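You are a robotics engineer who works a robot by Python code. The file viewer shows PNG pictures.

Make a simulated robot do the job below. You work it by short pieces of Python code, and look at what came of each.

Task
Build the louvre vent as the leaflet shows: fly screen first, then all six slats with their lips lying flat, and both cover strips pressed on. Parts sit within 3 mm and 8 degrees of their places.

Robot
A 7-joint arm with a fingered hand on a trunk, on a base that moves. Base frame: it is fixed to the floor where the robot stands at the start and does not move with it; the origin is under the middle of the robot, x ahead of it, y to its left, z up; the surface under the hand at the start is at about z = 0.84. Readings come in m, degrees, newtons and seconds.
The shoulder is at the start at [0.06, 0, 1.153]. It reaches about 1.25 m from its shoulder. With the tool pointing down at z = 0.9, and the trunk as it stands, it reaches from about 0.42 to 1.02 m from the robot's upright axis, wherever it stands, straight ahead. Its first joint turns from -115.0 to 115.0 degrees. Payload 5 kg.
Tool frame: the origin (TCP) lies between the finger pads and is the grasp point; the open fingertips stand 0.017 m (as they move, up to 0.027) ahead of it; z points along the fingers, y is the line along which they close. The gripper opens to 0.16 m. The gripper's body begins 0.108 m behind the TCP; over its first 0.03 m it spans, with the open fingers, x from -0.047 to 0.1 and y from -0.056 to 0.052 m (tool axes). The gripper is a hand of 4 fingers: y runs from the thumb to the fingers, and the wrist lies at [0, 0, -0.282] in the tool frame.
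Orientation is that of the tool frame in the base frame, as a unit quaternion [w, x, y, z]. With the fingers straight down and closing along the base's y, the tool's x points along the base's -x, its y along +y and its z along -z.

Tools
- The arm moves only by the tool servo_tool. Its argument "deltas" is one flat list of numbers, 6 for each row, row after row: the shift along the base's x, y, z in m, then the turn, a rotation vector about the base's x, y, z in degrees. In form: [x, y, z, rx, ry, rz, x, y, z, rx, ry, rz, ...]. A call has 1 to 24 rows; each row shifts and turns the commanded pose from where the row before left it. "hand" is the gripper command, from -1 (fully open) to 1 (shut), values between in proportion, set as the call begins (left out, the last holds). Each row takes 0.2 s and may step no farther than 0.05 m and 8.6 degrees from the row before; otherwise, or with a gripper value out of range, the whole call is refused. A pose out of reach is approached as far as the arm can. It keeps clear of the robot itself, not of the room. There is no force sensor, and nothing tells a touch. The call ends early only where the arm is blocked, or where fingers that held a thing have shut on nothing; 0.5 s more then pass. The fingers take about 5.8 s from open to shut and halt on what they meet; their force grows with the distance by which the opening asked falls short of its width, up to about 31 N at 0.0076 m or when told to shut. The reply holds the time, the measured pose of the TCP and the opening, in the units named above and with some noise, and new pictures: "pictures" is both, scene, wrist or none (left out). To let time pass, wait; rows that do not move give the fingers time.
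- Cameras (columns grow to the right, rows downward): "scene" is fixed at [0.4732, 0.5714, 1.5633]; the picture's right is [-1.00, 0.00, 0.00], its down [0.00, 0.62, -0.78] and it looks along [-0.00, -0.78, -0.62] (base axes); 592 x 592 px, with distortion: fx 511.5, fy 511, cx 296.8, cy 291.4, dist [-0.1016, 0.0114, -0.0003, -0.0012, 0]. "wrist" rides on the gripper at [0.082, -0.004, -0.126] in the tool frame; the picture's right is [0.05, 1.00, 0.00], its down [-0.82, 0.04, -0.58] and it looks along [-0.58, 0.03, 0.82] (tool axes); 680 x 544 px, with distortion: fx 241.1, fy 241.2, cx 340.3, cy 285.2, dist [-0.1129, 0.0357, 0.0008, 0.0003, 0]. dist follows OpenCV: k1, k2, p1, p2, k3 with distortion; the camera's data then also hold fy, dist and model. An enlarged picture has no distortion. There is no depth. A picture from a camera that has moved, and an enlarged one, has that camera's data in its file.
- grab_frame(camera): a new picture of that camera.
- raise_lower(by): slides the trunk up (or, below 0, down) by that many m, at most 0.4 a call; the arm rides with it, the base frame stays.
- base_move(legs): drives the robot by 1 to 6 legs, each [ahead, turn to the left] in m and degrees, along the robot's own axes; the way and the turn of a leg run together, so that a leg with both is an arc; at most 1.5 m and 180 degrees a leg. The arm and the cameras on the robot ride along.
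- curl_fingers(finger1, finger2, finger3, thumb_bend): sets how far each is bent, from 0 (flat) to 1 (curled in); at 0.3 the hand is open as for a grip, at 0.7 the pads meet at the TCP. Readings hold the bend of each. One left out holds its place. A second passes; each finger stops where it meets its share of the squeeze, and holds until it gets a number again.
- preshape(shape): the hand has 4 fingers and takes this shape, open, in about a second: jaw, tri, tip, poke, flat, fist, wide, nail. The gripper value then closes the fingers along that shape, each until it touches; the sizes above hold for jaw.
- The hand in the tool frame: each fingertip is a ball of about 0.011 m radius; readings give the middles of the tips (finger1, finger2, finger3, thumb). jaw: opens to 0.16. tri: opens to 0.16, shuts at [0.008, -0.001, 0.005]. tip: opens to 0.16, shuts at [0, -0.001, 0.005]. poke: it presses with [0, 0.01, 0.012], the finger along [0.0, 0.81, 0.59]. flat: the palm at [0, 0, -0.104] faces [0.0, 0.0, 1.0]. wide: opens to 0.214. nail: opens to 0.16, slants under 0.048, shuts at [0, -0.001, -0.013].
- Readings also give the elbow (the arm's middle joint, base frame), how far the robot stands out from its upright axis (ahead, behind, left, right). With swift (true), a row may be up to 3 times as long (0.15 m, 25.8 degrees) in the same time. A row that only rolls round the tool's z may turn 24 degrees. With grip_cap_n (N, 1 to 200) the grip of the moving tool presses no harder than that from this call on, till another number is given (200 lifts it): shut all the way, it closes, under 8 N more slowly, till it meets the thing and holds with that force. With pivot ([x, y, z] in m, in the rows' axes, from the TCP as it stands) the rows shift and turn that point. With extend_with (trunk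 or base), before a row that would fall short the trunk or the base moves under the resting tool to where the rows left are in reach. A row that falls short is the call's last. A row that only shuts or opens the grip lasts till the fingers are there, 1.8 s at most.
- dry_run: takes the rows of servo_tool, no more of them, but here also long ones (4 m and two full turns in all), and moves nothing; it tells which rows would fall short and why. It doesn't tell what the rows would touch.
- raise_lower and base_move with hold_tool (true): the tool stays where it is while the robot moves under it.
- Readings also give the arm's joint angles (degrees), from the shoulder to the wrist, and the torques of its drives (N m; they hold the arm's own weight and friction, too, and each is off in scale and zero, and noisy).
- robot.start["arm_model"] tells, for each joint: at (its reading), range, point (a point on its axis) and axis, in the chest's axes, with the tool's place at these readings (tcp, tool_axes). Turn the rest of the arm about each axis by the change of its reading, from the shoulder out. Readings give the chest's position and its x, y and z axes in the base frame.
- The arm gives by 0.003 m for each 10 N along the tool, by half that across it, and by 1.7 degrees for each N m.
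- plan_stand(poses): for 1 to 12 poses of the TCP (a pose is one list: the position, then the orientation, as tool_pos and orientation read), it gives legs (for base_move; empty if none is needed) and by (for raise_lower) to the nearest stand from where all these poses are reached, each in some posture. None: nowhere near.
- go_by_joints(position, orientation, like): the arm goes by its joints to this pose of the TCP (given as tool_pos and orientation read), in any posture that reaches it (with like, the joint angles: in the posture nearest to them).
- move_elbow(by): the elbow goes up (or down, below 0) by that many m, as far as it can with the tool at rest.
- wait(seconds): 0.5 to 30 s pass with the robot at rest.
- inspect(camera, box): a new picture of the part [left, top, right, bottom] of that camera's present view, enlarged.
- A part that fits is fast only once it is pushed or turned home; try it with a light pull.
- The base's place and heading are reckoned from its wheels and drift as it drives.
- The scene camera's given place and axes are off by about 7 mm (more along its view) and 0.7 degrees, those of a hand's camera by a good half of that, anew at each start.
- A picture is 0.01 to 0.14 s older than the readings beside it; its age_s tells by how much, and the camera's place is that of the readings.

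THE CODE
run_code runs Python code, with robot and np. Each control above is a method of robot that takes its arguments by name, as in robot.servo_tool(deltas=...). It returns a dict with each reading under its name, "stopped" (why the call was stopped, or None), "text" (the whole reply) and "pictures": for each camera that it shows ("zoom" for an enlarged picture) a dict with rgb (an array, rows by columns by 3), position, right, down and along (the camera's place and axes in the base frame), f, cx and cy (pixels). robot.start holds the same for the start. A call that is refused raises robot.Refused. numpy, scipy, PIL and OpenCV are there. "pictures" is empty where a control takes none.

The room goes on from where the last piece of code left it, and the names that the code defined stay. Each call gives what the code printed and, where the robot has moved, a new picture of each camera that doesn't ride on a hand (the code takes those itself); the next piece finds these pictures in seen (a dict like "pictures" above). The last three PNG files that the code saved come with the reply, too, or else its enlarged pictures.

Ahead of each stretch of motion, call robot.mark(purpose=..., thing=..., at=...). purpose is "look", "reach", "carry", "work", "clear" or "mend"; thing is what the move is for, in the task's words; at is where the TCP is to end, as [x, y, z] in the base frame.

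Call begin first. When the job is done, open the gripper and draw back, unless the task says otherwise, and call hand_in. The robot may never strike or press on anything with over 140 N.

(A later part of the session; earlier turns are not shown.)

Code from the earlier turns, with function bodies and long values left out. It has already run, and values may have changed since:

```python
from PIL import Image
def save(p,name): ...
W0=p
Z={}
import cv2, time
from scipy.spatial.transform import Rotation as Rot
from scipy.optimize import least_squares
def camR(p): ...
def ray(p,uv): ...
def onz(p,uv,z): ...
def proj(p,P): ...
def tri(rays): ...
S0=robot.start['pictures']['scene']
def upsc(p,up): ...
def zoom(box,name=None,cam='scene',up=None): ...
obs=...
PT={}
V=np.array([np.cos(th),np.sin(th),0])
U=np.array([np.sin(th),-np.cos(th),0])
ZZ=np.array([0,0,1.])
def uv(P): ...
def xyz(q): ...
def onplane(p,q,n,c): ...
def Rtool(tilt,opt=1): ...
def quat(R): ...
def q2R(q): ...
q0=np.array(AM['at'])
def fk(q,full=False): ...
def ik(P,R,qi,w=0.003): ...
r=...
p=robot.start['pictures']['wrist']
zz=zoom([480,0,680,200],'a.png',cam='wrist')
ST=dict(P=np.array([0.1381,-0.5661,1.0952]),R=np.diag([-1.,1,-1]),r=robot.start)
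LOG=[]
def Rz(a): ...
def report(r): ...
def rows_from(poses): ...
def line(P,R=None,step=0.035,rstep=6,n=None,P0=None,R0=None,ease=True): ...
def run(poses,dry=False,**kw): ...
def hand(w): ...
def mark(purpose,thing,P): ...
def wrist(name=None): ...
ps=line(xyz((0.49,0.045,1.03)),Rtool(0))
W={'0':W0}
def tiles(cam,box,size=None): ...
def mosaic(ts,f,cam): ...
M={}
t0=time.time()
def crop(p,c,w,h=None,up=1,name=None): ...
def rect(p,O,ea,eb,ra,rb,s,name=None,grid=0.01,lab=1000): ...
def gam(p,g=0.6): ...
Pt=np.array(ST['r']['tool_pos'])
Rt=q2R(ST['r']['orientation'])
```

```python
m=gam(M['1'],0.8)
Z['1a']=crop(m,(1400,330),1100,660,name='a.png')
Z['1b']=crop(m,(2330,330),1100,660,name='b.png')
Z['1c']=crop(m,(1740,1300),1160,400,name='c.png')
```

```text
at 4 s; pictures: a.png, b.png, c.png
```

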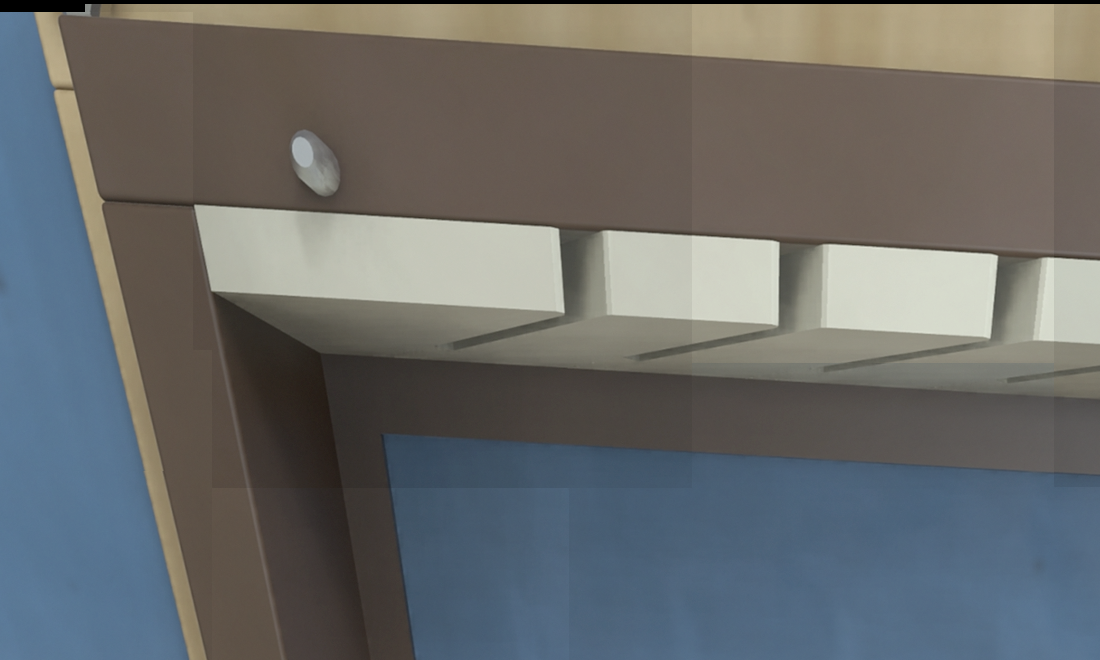

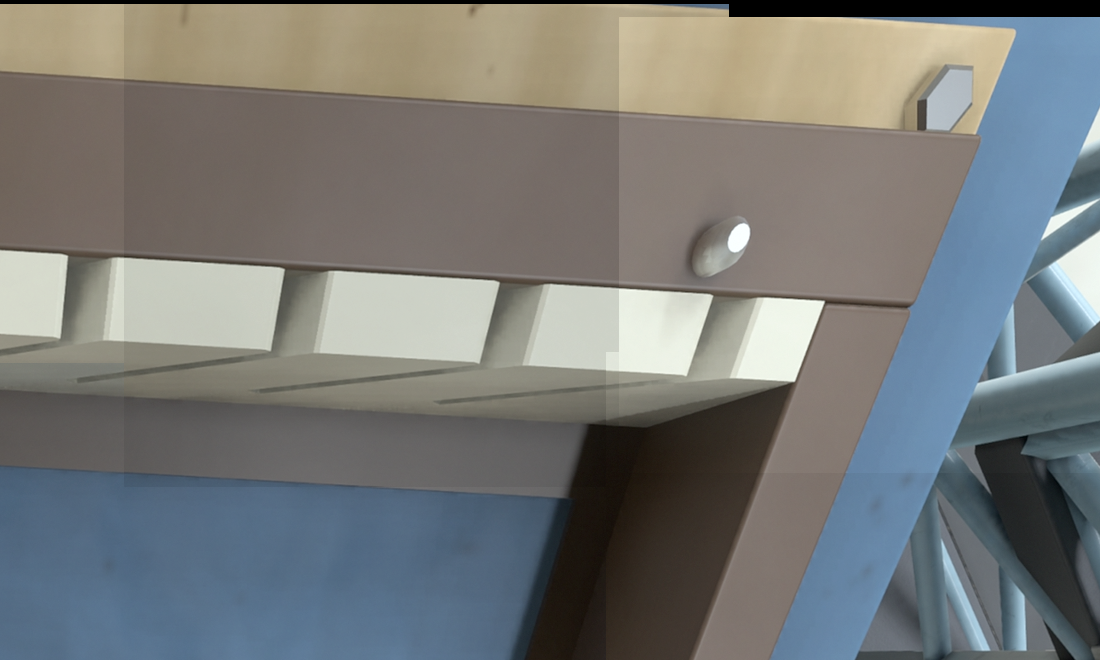

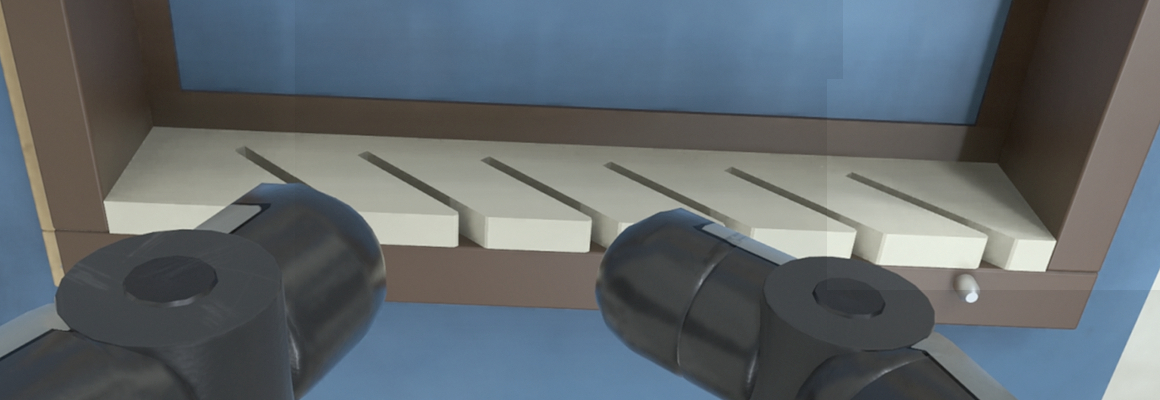

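```python
def add(view,**kw):
    for k,q in kw.items(): obs.setdefault(k,[]).append((view,q[0],q[1]))
add('1a',FR=(59,15),cFRo=(194,205),cFRi=(212,291),pFR=(302,151),bFR=(321,353),lFR=(383,434))
add('1b',NR=(981,135),cNRo=(825,301),cNRi=(794,382),pNR=(739,237),bNR=(647,427),lNR=(570,499))
add('1c',cFLi=(105,200),cFLo=(110,233),bFL=(153,127),cNLi=(1055,240),cNLo=(1045,271),bNL=(996,163),pNL=(971,297),NL=(1077,329))
add('sB',bFR=(194,419),lFR=(188,451)); add('w3',bFL=(614,588))
run(line(xyz((0.455,0.525,0.95)),Rz(-2.2)@Rtool(0)),hand=hand(0.024))
time.sleep(0.5)
W['2']=wrist('a.png'); print(W['2']['position'],uv(W['2']['position']-ST['P']))
M['2']=mosaic(tiles('wrist',[120,0,600,340]),1100,'wrist'); print(M['2']['position'],M['2']['rgb'].shape)
save(upsc(M['2'],0.5),'b.png')
c=proj(S0,ST['P']); Z['sH']=zoom([c[0]-55,c[1]-70,c[0]+55,c[1]+40],'c.png')
```

```text
t 8.2 stop None uvz [0.4553 0.5253 0.9495] err mm [ 0.3  0.3 -0.5] rot [0.04 0.11 0.01] w 0.0233
  tips [[0.0303, 0.1253, -0.0158], [0.0003, 0.0218, 0.0063], [-0.0299, 0.1244, -0.0143], [0.0006, -0.0243, 0.0037]] bend [0.02, 0.64, 0.02, 0.64]
  q [-39.5, 46.7, -56.8, 107.2, -131.4, -54.4, 12.2] tq [-0.02, -34.03, -16.61, -6.65, 0.01, -0.01, 0.03] chest [-0.0006, 0.0006, 1.1533]
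[ 0.6319 -0.0655  1.0764] [-0.0006 -0.0811  0.1264]
tiles 20 uniq 1 pos sd mm [0. 0. 0.] rot sd [0. 0. 0.]
[ 0.6319 -0.0655  1.0764] (1718, 2409, 3)
at 8 s; pictures: scene, a.png, b.png, c.png
```

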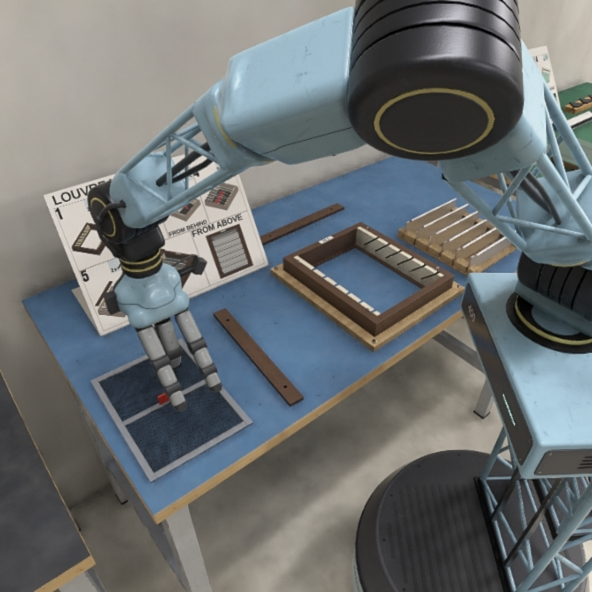

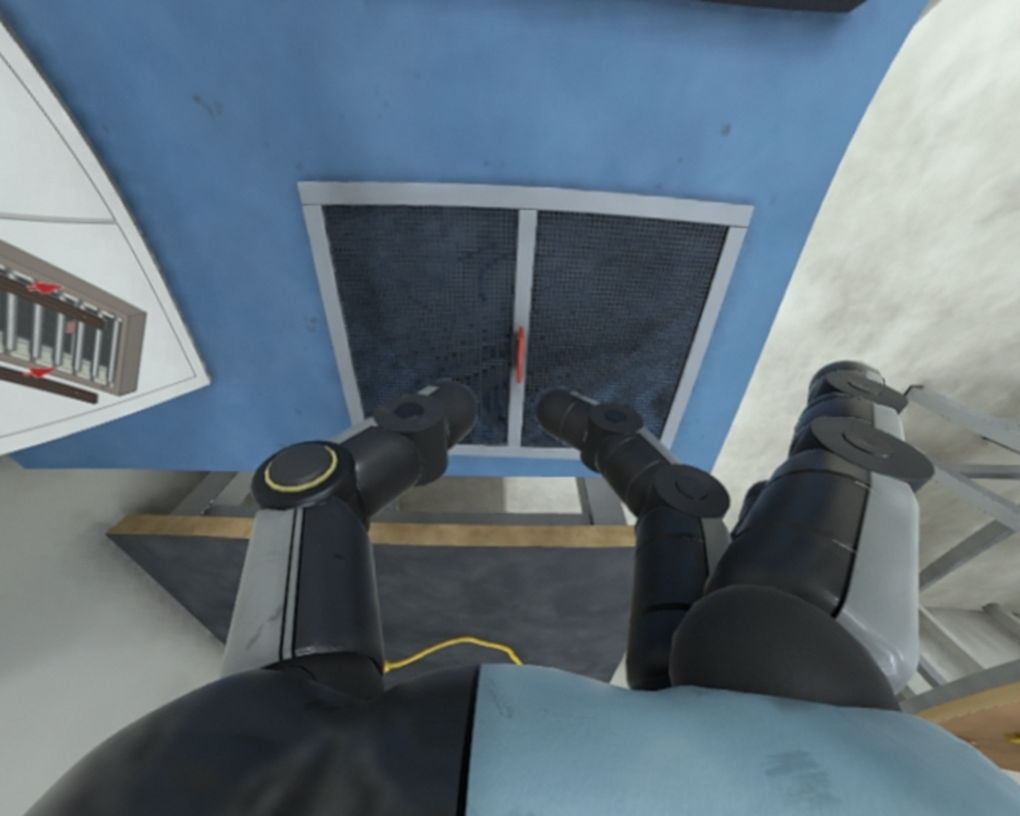

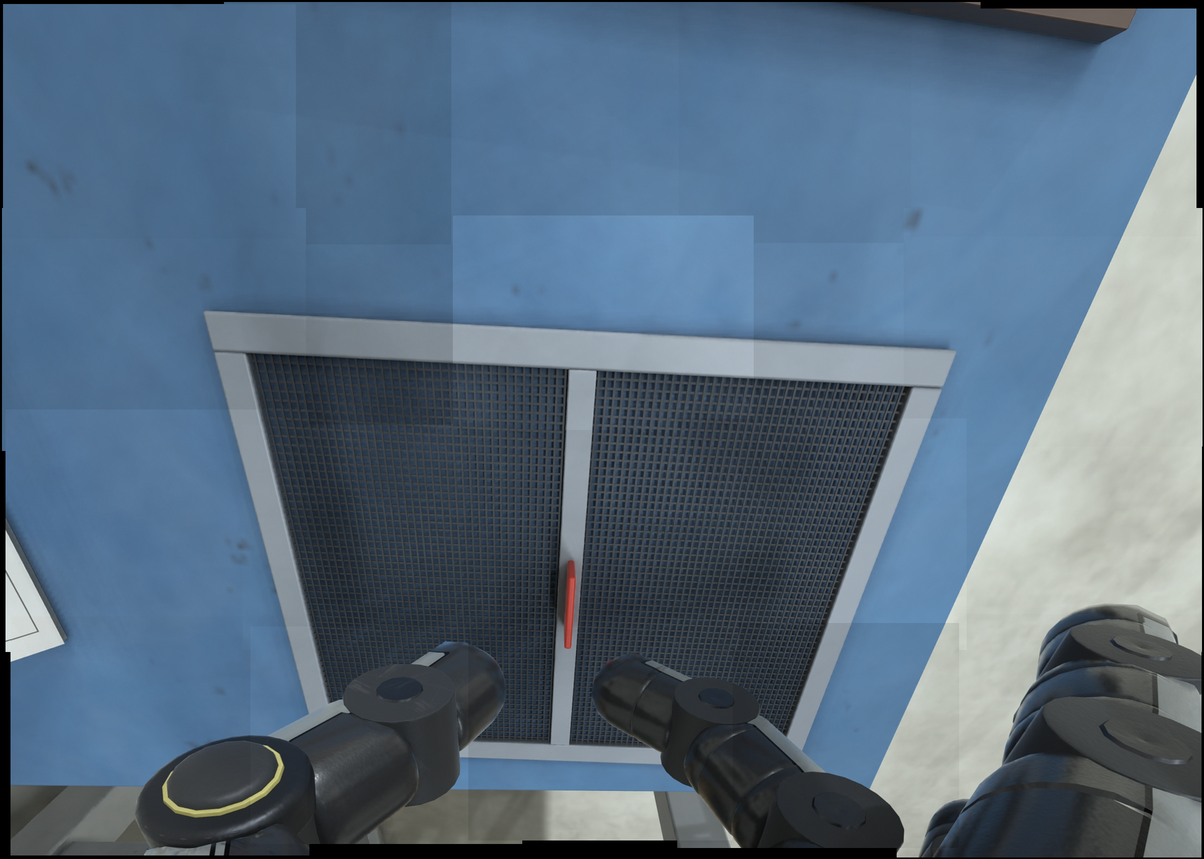

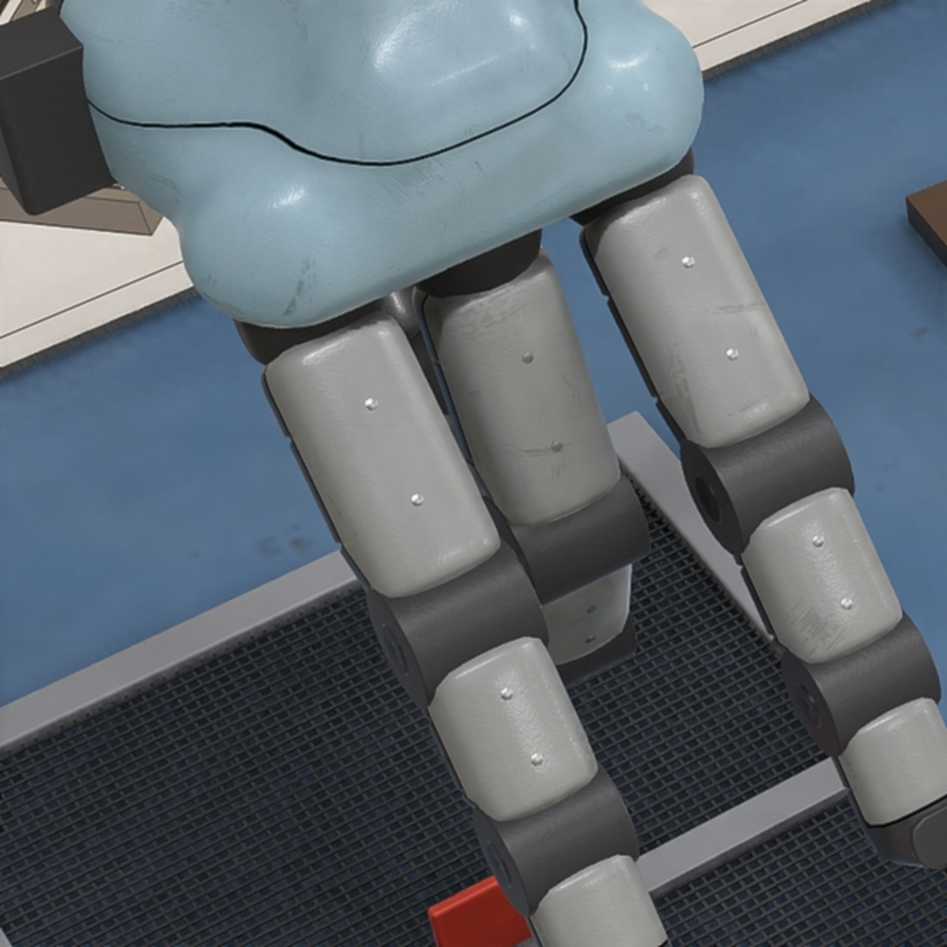

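```python
Z['2a']=upsc(M['2'],0.5)
m=gam(M['1'],0.8)
Z['1d']=crop(m,(1740,1880),760,460,up=1.5,name='a.png')
Z['1e']=crop(m,(850,1100),700,700,name='b.png')
def overlay(p,pts=(),segs=(),balls=(),name=None):
    im=p['rgb'].copy(); I=lambda q:(int(round(q[0]*16)),int(round(q[1]*16)))
    for P in pts: cv2.circle(im,I(proj(p,P)),48,(255,0,0),1,cv2.LINE_AA,4)
    for s in segs: cv2.line(im,I(proj(p,s[0])),I(proj(p,s[1])),s[2] if len(s)>2 else (255,0,0),1,cv2.LINE_AA,4)
    for C,r in balls:
        d=C-p['position']; d/=np.linalg.norm(d); a=np.cross(d,[.3,.5,.1]); a/=np.linalg.norm(a); b=np.cross(d,a)
        q=proj(p,[C+r*(a*np.cos(t)+b*np.sin(t)) for t in np.linspace(0,2*np.pi,60)])
        cv2.polylines(im,[np.round(q*16).astype(np.int32)],True,(0,255,0),1,cv2.LINE_AA,4)
    if name: Image.fromarray(im).save(name)
    return im
Z['2b']=crop(gam(M['2'],.7),(1110,1310),500,420,up=2)
_=overlay(Z['2b'],balls=[(ST['P']+ST['R']@np.array(t),0.011) for t in ST['r']['fingertips']],name='c.png')
```

```text
at 8 s; pictures: a.png, b.png, c.png
```

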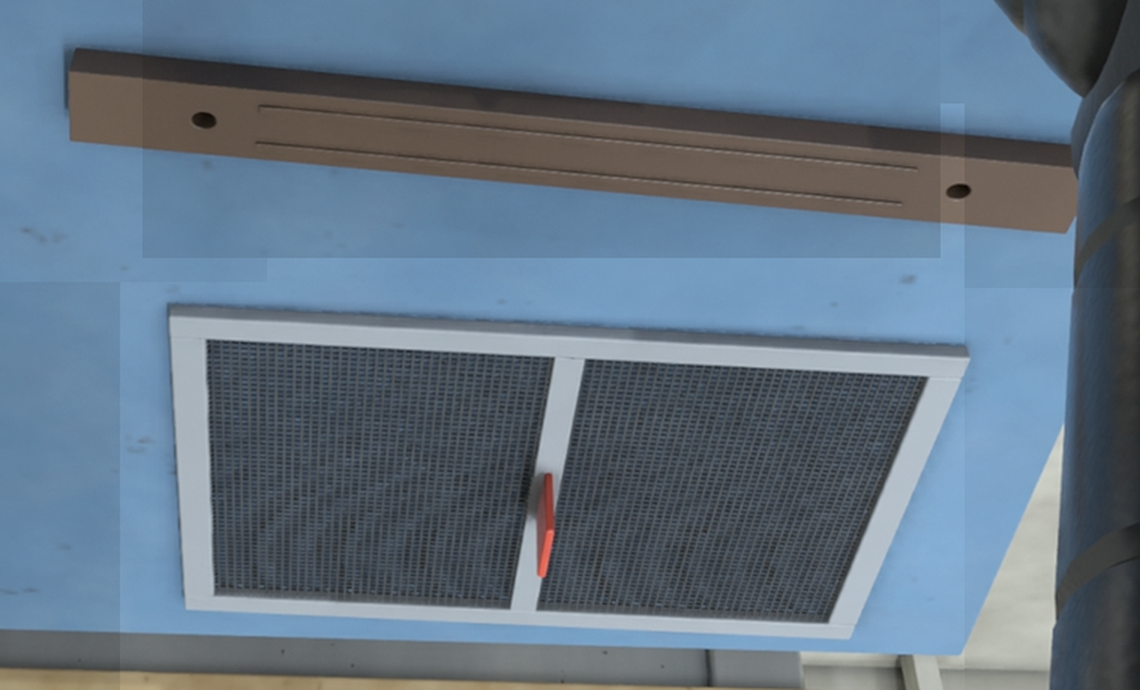

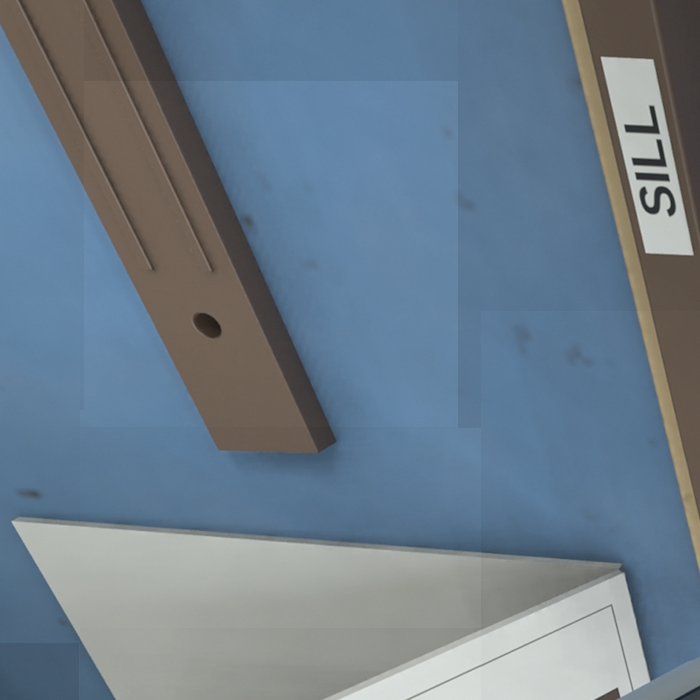

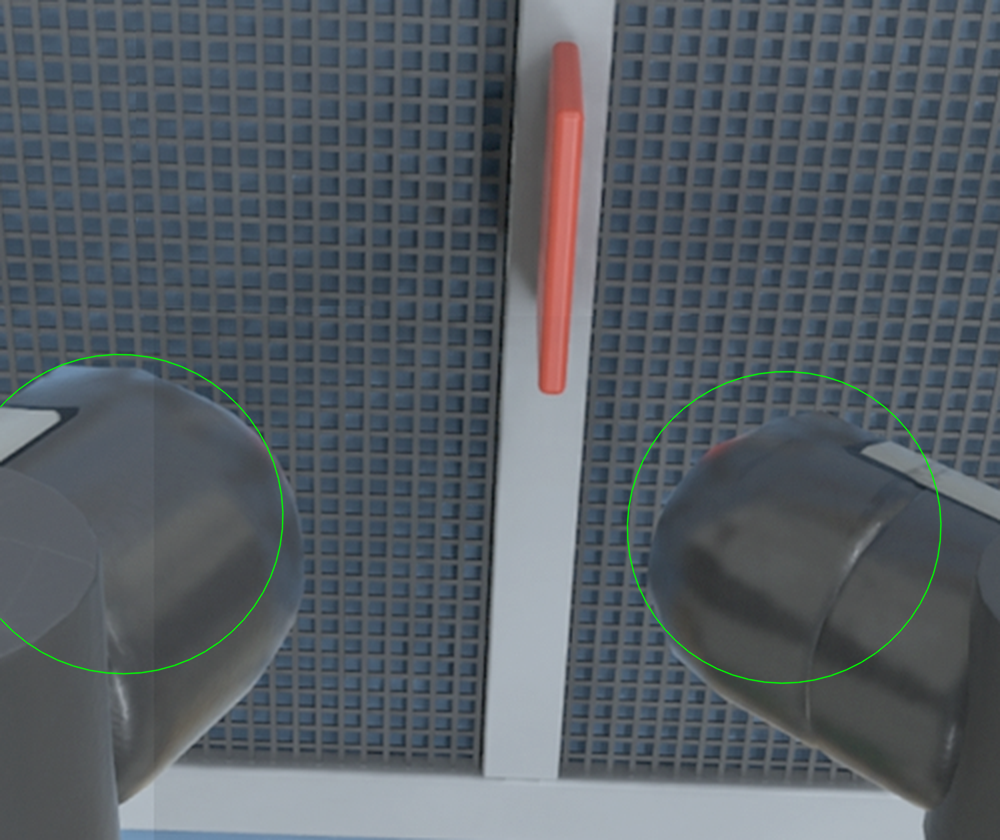

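```python
def sample(n=3,cam=True):
    Ps=[];Rs=[];Cs=[];CR=[];tips=[];tq=[];qs=[];ws=[]
    for i in range(n):
        r=robot.wait(seconds=0.5); Ps.append(r['tool_pos']); Rs.append(q2R(r['orientation'])); tips.append(r['fingertips']); tq.append(r['joint torques']); qs.append(r['joint angles']); ws.append(r['width'])
        if cam: p=wrist(); Cs.append(p['position']); CR.append(camR(p))
    ST['r']=r
    return dict(P=np.array(Ps),R=np.array(Rs),C=np.array(Cs),CR=np.array(CR),tips=np.array(tips),tq=np.array(tq),q=np.array(qs),w=np.array(ws))
s=sample(6); SM={'2':s}
print((s['P']-ST['P'])@ST['R']*1000); print((s['C']-ST['P'])@ST['R']*1000)
print(np.array([Rot.from_matrix(ST['R'].T@r).as_rotvec(degrees=True) for r in s['R']]))
Rm=Rot.from_matrix(s['CR']).mean().as_matrix()
print(np.array([Rot.from_matrix(ST['R'].T@r@Rm.T@ST['R']).as_rotvec(degrees=True) for r in s['CR']]))
print(s['tips'].mean(0),s['tips'].std(0),s['tq'].std(0),s['w'])
```

```text
[[-0.4786 -0.2196  0.5   ]
 [-0.4786 -0.2196  0.4   ]
 [-0.4786 -0.2196  0.5   ]
 [-0.4786 -0.2196  0.5   ]
 [-0.4786 -0.2196  0.5   ]
 [-0.4786 -0.2196  0.5   ]]
[[  81.0146   -2.5325 -126.4   ]
 [  81.0146   -2.5325 -126.4   ]
 [  81.0146   -2.5325 -126.4   ]
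 [  81.0146   -2.5325 -126.4   ]
 [  81.0146   -2.5325 -126.4   ]
 [  81.0146   -2.5325 -126.4   ]]
[[-0.0716 -0.1453 -0.0082]
 [-0.0716 -0.1453 -0.0082]
 [-0.0716 -0.1453 -0.0082]
 [-0.0716 -0.1453 -0.0082]
 [-0.0716 -0.1453 -0.0082]
 [-0.0716 -0.1453 -0.0082]]
[[-0.0007 -0.0001 -0.    ]
 [-0.0007 -0.0001 -0.    ]
 [-0.0007 -0.0001  0.0018]
 [ 0.0022 -0.0003 -0.    ]
 [-0.0007 -0.0001 -0.    ]
 [ 0.0006  0.0009 -0.0018]]
[[ 0.0303  0.1253 -0.0158]
 [ 0.0003  0.0218  0.0063]
 [-0.0299  0.1244 -0.0143]
 [ 0.0006 -0.0243  0.0037]] [[0. 0. 0.]
 [0. 0. 0.]
 [0. 0. 0.]
 [0. 0. 0.]] [0.2245 0.1817 0.2612 0.2928 0.043  0.071  0.043 ] [0.0233 0.0233 0.0233 0.0233 0.0233 0.0233]
at 11 s; pictures: scene
```

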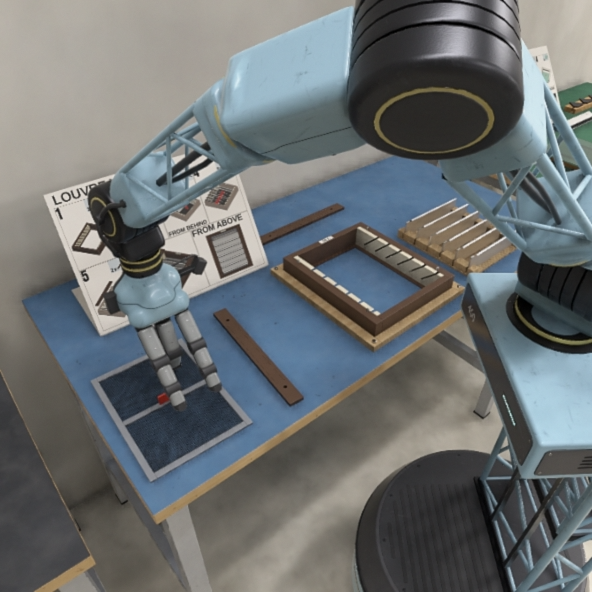

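```python
add('1d',sFR=(168,317),sNR=(970,357),sFL=(186,609),sNL=(851,639),hA1=(204,120),hA2=(958,191),aFL=(70,141),aFR=(70,71),aNL=(1066,233),aFRb=(76,48),tabR=(550,531),tabL=(542,577),xL1=(511,608),xL2=(537,609),xR1=(555,357),xR2=(585,359),spk1=(908,279))
add('1e',hB1=(207,325),spk2=(247,220)); add('sA',spk2=(158,314)); add('w3',spk2=(203,638))
add('2a',sFR=(205,311),sNR=(956,351),xR1=(569,369),xR2=(596.5,371),spk1=(914,219),aNL=(1129,28),aNLb=(1098,43))
add('2b',tabR=(571,112),tabL=(551,393),xL1=(484,776),xL2=(558,778))
add('sE',sFL=(58,438),sFR=(833,74),tabL=(630,564),tabR=(766,496),xL1=(328,778),xL2=(347,809)); add('sF',sNR=(886,402),sNL=(89,880),xR1=(541,61),xR2=(562,85),spk1=(940,263))
add('sG',aFL=(75,111),aFR=(180,68),aNR=(849,829),aNL=(732,891),hA1=(199,171),hA2=(691,742),aNLb=(732,917),spk1=(475,894))
VIEW={'0':(np.array([0.1381,-0.5661,1.0952]),np.diag([-1.,1,-1])),'1':M['1']['cmd'],'2':M['2']['cmd']}
for k in VIEW:
    P,R=VIEW[k]; print(k,R.T@(W[k]['position']-P),Rot.from_matrix(R.T@camR(W[k])).as_euler('xyz',degrees=True))
MT0=np.array([0.0816,-0.0037,-0.1256]); MR0=Rot.from_matrix([VIEW[k][1].T@camR(W[k]) for k in VIEW]).mean().as_matrix()
import re
def vid(z): return 'S' if z[0]=='s' else '0' if z[0]=='w' else re.match(r'\d+',z).group()
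rv=lambda a:Rot.from_rotvec(a).as_matrix()
SR0=Rot.from_matrix(camR(S0)).as_matrix()
def nrm(z,u_,v_):
    p=Z[z]; d=np.array([(u_-p['cx'])/p['f'],(v_-p['cy'])/p.get('fy',p['f']),1]); return d/np.linalg.norm(d)
groups=[['FL','FR','NL','NR','cFRi','cFRo','cFLi','cFLo','cNRi','cNRo','cNLi','cNLo'],['pFL','pFR','pNL','pNR'],['sFL','sFR','sNL','sNR','xL1','xL2','xR1','xR2'],['hA1','hA2','aFL','aFR','aNL','hB1'],['spk1','spk2','aNLb'],['sl1L','sl2L','sl3L','sl4L','sl5L','sl6L','sl1R','sl2R','sl3R']]
tipobs=[('2b',800,562,np.array([0,0.0218,0.0063])),('2b',125,548,np.array([0,-0.0243,0.004]))]
def BA():
    global MT,MR,SP,SR,CAM
    names=[k for k,v in obs.items() if len({vid(o[0]) for o in v})>1]; vs=list(VIEW)
    X0=np.array([tri([ray(Z[a],(u_,v_)) for a,u_,v_ in obs[k]])[0] for k in names])
    O=[(i,vid(a),nrm(a,u_,v_),a) for i,k in enumerate(names) for a,u_,v_ in obs[k]]
    def unpack(x):
        mt=MT0+x[0:3]; mr=rv(x[3:6])@MR0; cams={'S':(S0['position']+x[6:9],rv(x[9:12])@SR0)}
        for j,k in enumerate(vs):
            d=x[12+6*j:18+6*j]; P=VIEW[k][0]+d[:3]; R=rv(d[3:])@VIEW[k][1]; cams[k]=(P+R@mt,R@mr)
        return mt,mr,cams,X0+x[12+6*len(vs):].reshape(-1,3)
    def f(x):
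        mt,mr,cams,X=unpack(x); res=[]
        for i,v,d,a in O:
            c=cams[v][1].T@(X[i]-cams[v][0]); res.append((c/np.linalg.norm(c)-d)/(0.0003 if v=='S' else 0.0007)/(2.5 if names[i][:2] in('sl','sp') else 1))
        for a,u_,v_,T in tipobs:
            c=mr.T@(T-mt); res.append((c/np.linalg.norm(c)-nrm(a,u_,v_))/0.005)
        res+= [x[0:3]/0.003,x[3:6]/0.005,x[6:9]/0.006,x[9:12]/0.009]
        for j in range(len(vs)): res+=[x[12+6*j:15+6*j]/0.0004,x[15+6*j:18+6*j]/0.0012]
        for g in groups:
            z=np.array([X[names.index(k),2] for k in g if k in names]); res.append((z-z.mean())/0.0002)
        return np.concatenate(res)
    s=least_squares(f,np.zeros(12+6*len(vs)+3*len(names)),x_scale=0.001,loss='soft_l1',f_scale=2)
    MT,MR,CAM,X=unpack(s.x); SP,SR=CAM['S']; PT.update(dict(zip(names,X)))
    print('mount',s.x[:3]*1000,np.degrees(s.x[3:6]),'scene',s.x[6:9]*1000,np.degrees(s.x[9:12]))
    for j,k in enumerate(vs): print(k,s.x[12+6*j:15+6*j]*1000,np.degrees(s.x[15+6*j:18+6*j]))
    e=np.linalg.norm(s.fun[:3*len(O)].reshape(-1,3),axis=1); print('rms',np.sqrt((e**2).mean()),[(names[O[i][0]],O[i][3],round(e[i],1)) for i in np.argsort(-e)[:5]],'tips',s.fun[3*len(O):3*len(O)+6])
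    return names
names=BA()
for k in names: print(k,uv(PT[k]))
```

```text
0 [ 0.0816 -0.0042 -0.1246] [-35.1355  -0.0397  87.1242]
1 [ 0.0821 -0.0032 -0.125 ] [-35.2533  -0.0266  87.3124]
2 [ 0.081  -0.0025 -0.1264] [-35.2217   0.0463  87.0239]
mount [1.0938 2.0063 0.575 ] [ 0.3528 -0.0271  0.1733] scene [-1.3155 14.7439 -0.6156] [-0.0681  0.3205  0.248 ]
0 [ 0.1984  0.1548 -0.3125] [-0.0333 -0.0223  0.0583]
1 [-0.2826 -0.2638  0.3497] [ 0.025  -0.0038 -0.1213]
2 [ 0.08    0.0574 -0.0266] [-0.0255  0.0287  0.0262]
rms 0.5432051181332845 [('sFR', '1d', np.float64(1.5)), ('xL2', '1d', np.float64(1.4)), ('cNRi', 'sD', np.float64(1.3)), ('NR', 'sD', np.float64(1.2)), ('xL1', '1d', np.float64(1.1))] tips [-0.9948 -0.074   0.1299  0.4339  0.2362  0.0857]
FL [0.6173 0.1409 0.8888]
FR [ 0.6176 -0.1141  0.8887]
NR [ 0.3228 -0.1141  0.8887]
NL [0.3222 0.1412 0.8888]
cFRi [ 0.6023 -0.0843  0.8888]
cFRo [ 0.6025 -0.0944  0.8889]
cFLi [0.602  0.1114 0.8889]
cFLo [0.6021 0.1216 0.889 ]
cNRi [ 0.3382 -0.0843  0.889 ]
cNRo [ 0.3381 -0.0945  0.8889]
cNLi [0.3384 0.1114 0.8888]
cNLo [0.338  0.1215 0.8889]
pFL [0.5803 0.1262 0.8966]
pFR [ 0.5804 -0.0994  0.8967]
pNR [ 0.3604 -0.0995  0.8967]
pNL [0.3605 0.1264 0.8967]
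boltNR [ 0.3123 -0.1266  0.8586]
sl1L [ 0.5388 -0.1995  0.8912]
sl2L [ 0.4989 -0.1995  0.8912]
sl3L [ 0.4587 -0.1995  0.8912]
sl4L [ 0.4187 -0.1995  0.8912]
sl5L [ 0.3788 -0.1995  0.8912]
sl6L [ 0.3389 -0.1995  0.8912]
sl1R [ 0.5387 -0.4134  0.8912]
sl2R [ 0.4989 -0.4134  0.8912]
sl3R [ 0.4589 -0.4132  0.8912]
hB1 [0.7629 0.0701 0.8477]
bFR [ 0.602  -0.0843  0.8413]
lFR [ 0.5918 -0.0722  0.841 ]
bFL [0.6025 0.1122 0.84  ]
sFR [0.5742 0.4388 0.8433]
sNR [0.3142 0.4479 0.8432]
sFL [0.5804 0.6311 0.8433]
sNL [0.3204 0.6401 0.8434]
hA1 [0.5571 0.3374 0.8477]
hA2 [0.3382 0.3574 0.8477]
aFL [0.5958 0.3488 0.8476]
aFR [0.593  0.3193 0.8476]
aNL [0.3017 0.3756 0.8477]
tabR [0.4471 0.5236 0.8646]
tabL [0.4484 0.5549 0.8649]
xL1 [0.4555 0.624  0.8434]
xL2 [0.4456 0.6242 0.8434]
xR1 [0.4497 0.4544 0.8434]
xR2 [0.4398 0.4549 0.8434]
spk1 [0.3404 0.4131 0.8386]
spk2 [0.7463 0.0438 0.8385]
aNLb [0.3024 0.3755 0.8385]
at 11 s; pictures: none, as the robot has not moved
```

```python
Rg=Rz(-2.0)@Rtool(-4.5); Pg=xyz((0.4474,0.5395,0.8582))-Rg@np.array([0,0,0.005])
mark('reach','fly screen',Pg)
run(line(Pg,Rg,step=0.016))
def calcam(p,P=None,R=None):
    q=dict(p)
    if p.get('cam','scene')=='scene': pos,Rc=SP,SR
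    else:
        P=ST['P'] if P is None else P; R=ST['R'] if R is None else R; pos,Rc=P+R@MT,R@MR
    q['position']=pos; q['right'],q['down'],q['along']=Rc.T; return q
def zat(P,size=116,name=None,cam='wrist',up=None):
    base=calcam(W['1'] if cam=='wrist' else S0); c=proj(base,P); Wd,H=(680,544) if cam=='wrist' else (592,592); h=size*H/Wd
    l=np.clip(c[0]-size/2,0,Wd-size); t=np.clip(c[1]-h/2,0,H-h)
    return calcam(zoom([l,t,l+size,t+h],name,cam,up))
z=zat(ST['P'],200,'a.png')
def hold(n=1,**kw): return run([(ST['P'],ST['R'])]*n,**kw)
hold(1,hand=1.0)
z=zat(ST['P'],200,'b.png'); wrist('c.png');
```

```text
t 13.3 stop None uvz [0.4493 0.54   0.8639] err mm [1.5 0.6 0.7] rot [-0.28 -0.28 -0.4 ] w 0.0236
  tips [[0.0303, 0.1253, -0.0158], [-0.0007, 0.0233, 0.0073], [-0.0299, 0.1244, -0.0143], [0.0006, -0.0243, 0.0037]] bend [0.02, 0.64, 0.02, 0.64]
  q [-34.1, 53.5, -49.6, 104.6, -125.4, -53.4, 9.3] tq [-1.83, -35.49, -14.75, -5.0, 0.23, -0.67, -0.03] chest [-0.001, 0.0006, 1.1534]
t 14.8 stop None uvz [0.4485 0.5403 0.8634] err mm [0.7 0.8 0.2] rot [ 0.08 -0.05  0.2 ] w 0.0001
  tips [[0.0303, 0.1253, -0.0158], [-0.0004, 0.0081, 0.0069], [-0.0299, 0.1244, -0.0143], [0.0, -0.0128, 0.0038]] bend [0.02, 0.71, 0.02, 0.7]
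  q [-33.8, 53.3, -49.4, 104.7, -125.2, -53.3, 8.6] tq [-1.08, -36.77, -15.8, -4.63, 0.02, -0.61, 0.09] chest [-0.0007, 0.0006, 1.1533]
at 15 s; pictures: scene, a.png, b.png, c.png
```

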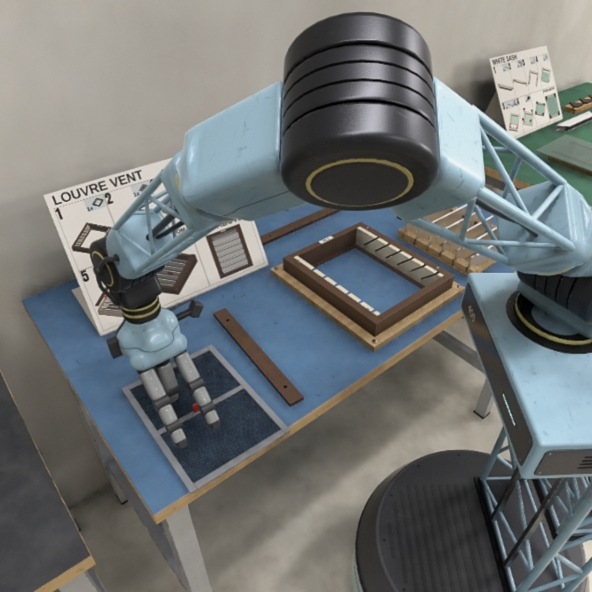

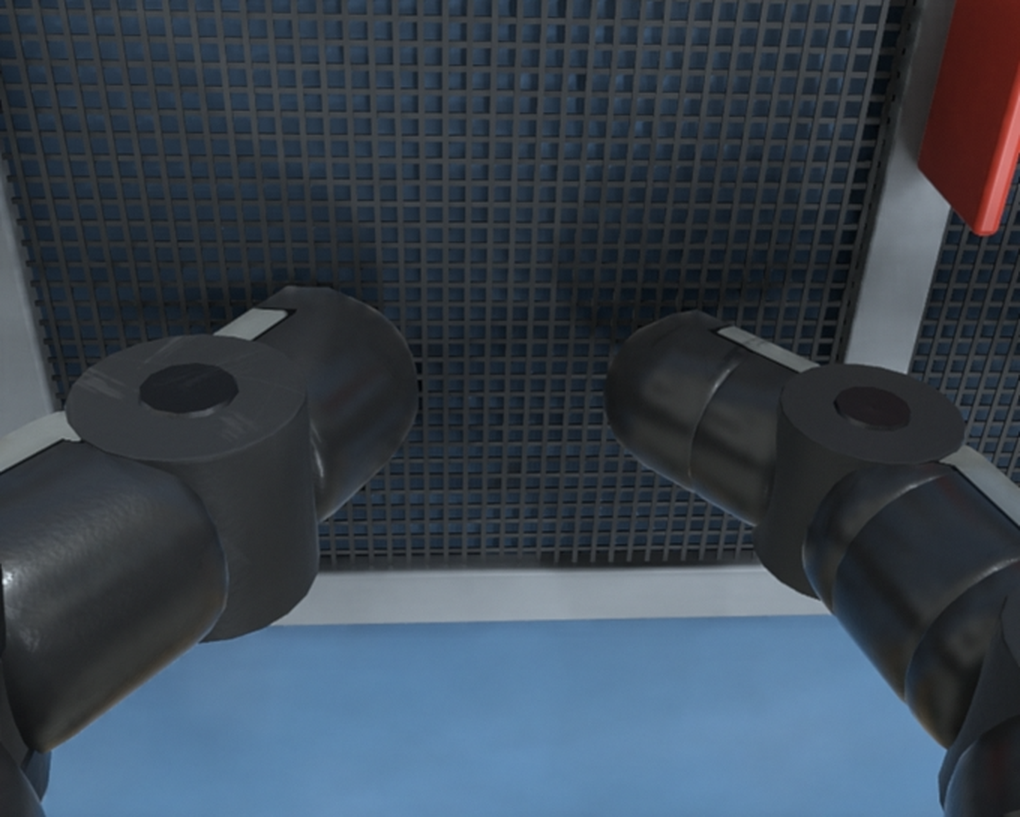

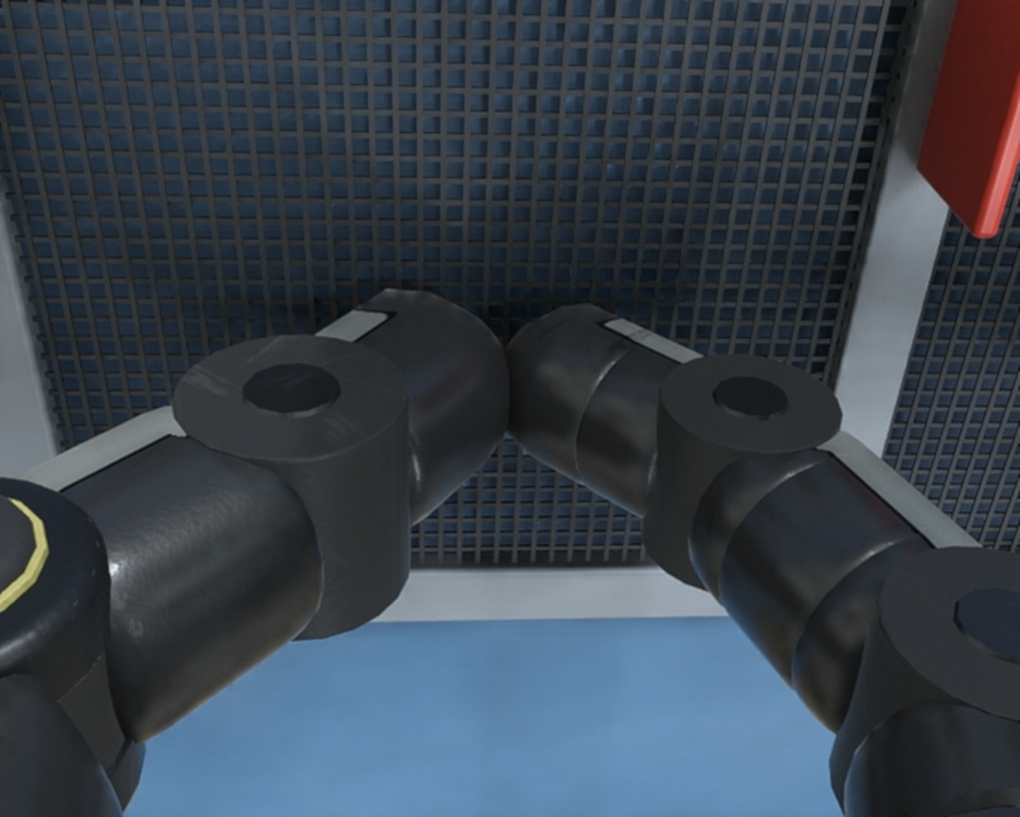

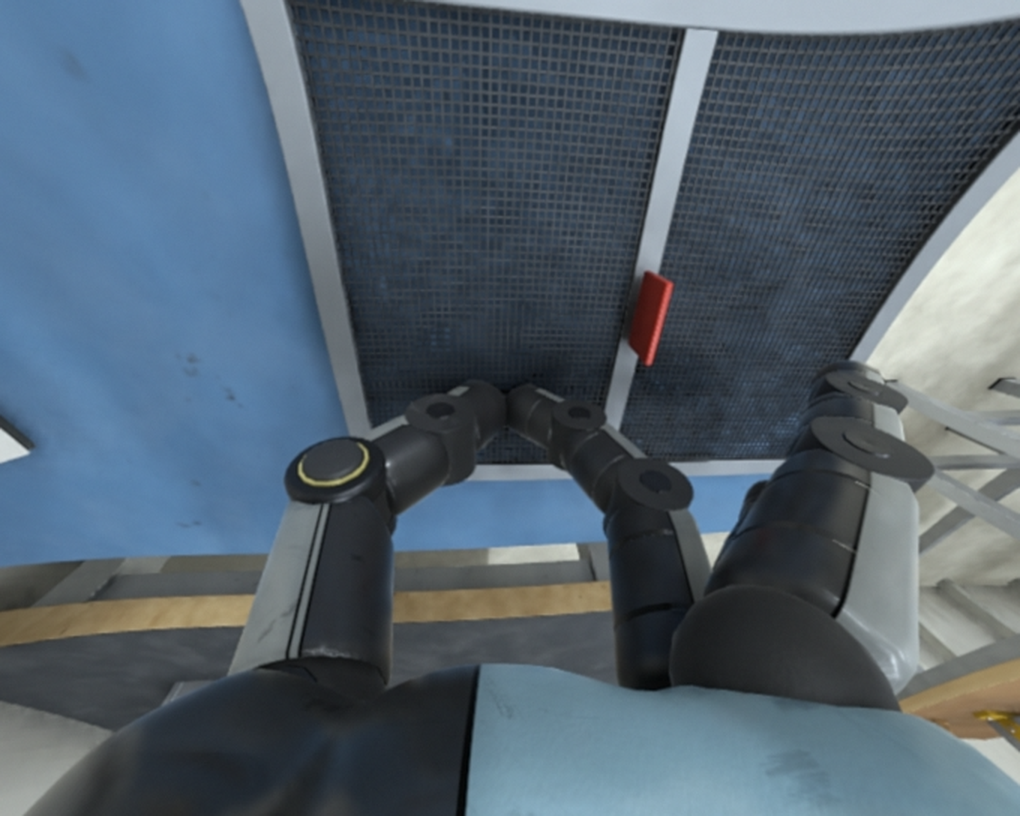

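```python
M['3']=mosaic(tiles('wrist',[130,0,680,360]),1000,'wrist'); m3=calcam(M['3'])
_=rect(gam(m3,.8),ZZ*0.8433,U,V,(0.55,0.24),(0.39,0.63),0.00028,'a.png')
_=rect(gam(m3),ST['P']+ST['R'][:,0]*0.0115,ST['R'][:,1],ST['R'][:,2],(-.08,.08),(-.08,.03),0.00015,'b.png')
ms=calcam(mosaic(tiles('scene',[115,335,300,500]),2800,'scene'))
_=rect(ms,ZZ*0.8433,U,V,(0.55,0.24),(0.39,0.63),0.00028,'c.png')
```

```text
tiles 30 uniq 1 pos sd mm [0. 0. 0.] rot sd [0. 0. 0.]
tiles 4 uniq 1 pos sd mm [0. 0. 0.] rot sd [0. 0. 0.]
at 15 s; pictures: a.png, b.png, c.png
```

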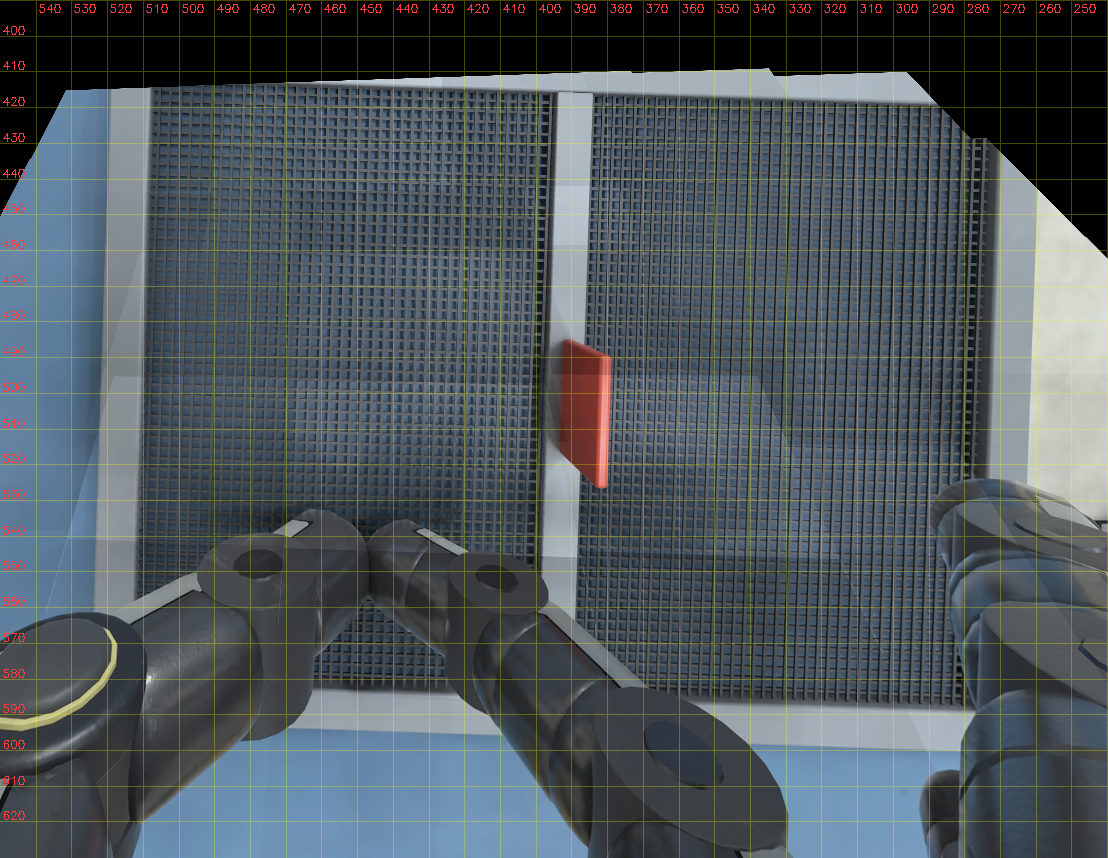

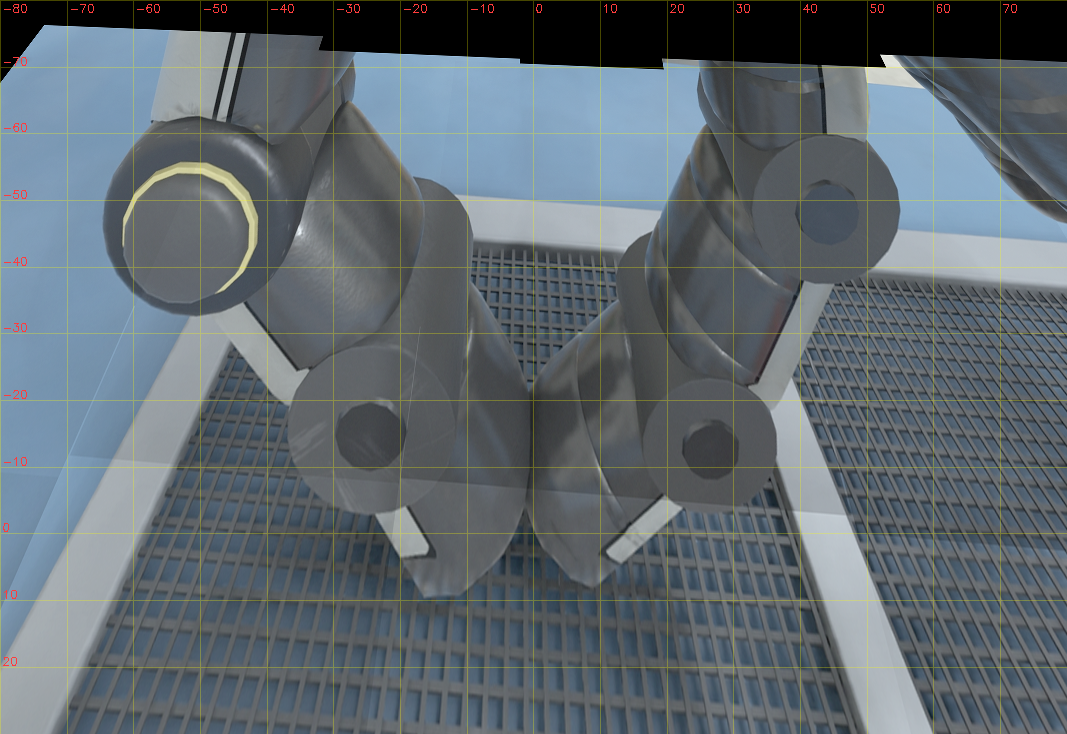

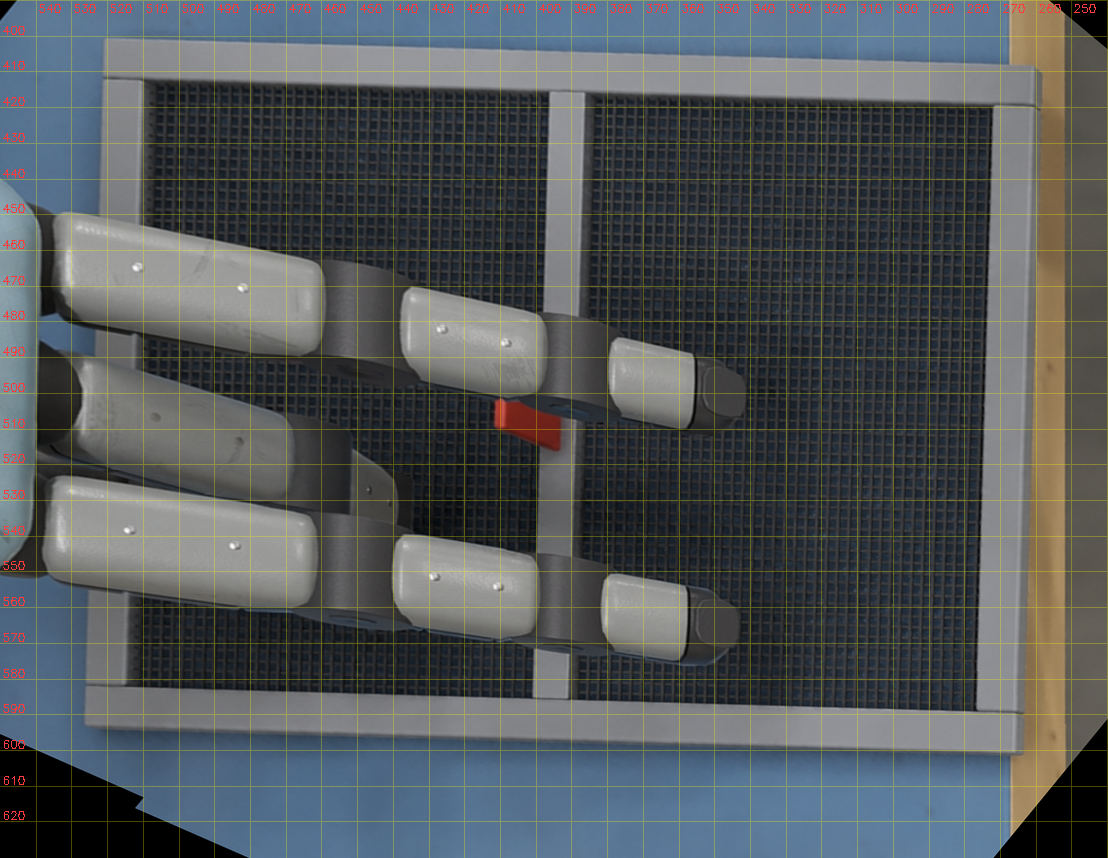

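```python
def path(wps,n,ease=True):
    # smooth path through waypoints (P,R), from the commanded pose
    from scipy.interpolate import PchipInterpolator
    Ps=np.array([uv(ST['P'])]+[uv(w[0]) for w in wps]); Rs=[ST['R']]+[w[1] for w in wps]
    rvs=np.array([Rot.from_matrix(r@Rs[0].T).as_rotvec() for r in Rs])
    L=np.r_[0,np.cumsum(np.maximum(np.linalg.norm(np.diff(Ps,axis=0),axis=1),0.3*np.linalg.norm(np.diff(rvs,axis=0),axis=1))**0.6)]; L/=L[-1]
    s=np.arange(1,n+1)/n
    if ease: s=0.6*s+0.4*(3*s*s-2*s**3)
    fp=PchipInterpolator(L,Ps); fr=PchipInterpolator(L,rvs)
    return [(xyz(fp(a)),Rot.from_rotvec(fr(a)).as_matrix()@Rs[0]) for a in s]
Rg=Rz(-1.75)@Rtool(-5); Pg=xyz((0.3926,0.5007,0.8582))-Rg@np.array([0,0,0.005])
mark('mend','fly screen',Pg)
run(path([(xyz((0.44,0.535,0.893)),Rg),(Pg+ZZ*0.031+U*0.002,Rg),(Pg,Rg)],11),hand=hand(0.024))
z=zat(ST['P'],200,'a.png')
```

```text
t 17.4 stop None uvz [0.3956 0.5002 0.8652] err mm [ 2.5 -0.5  2. ] rot [-0.29 -0.17 -0.25] w 0.0238
  tips [[0.03, 0.1243, -0.0147], [-0.0001, 0.023, 0.0058], [-0.0305, 0.1242, -0.0153], [-0.0002, -0.0247, 0.0044]] bend [0.02, 0.64, 0.02, 0.64]
  q [-38.1, 49.1, -49.7, 114.5, -123.9, -49.0, 5.9] tq [-1.09, -32.7, -12.91, -4.14, 0.03, -0.41, -0.02] chest [-0.0008, 0.0006, 1.1534]
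at 17 s; pictures: scene, a.png
```

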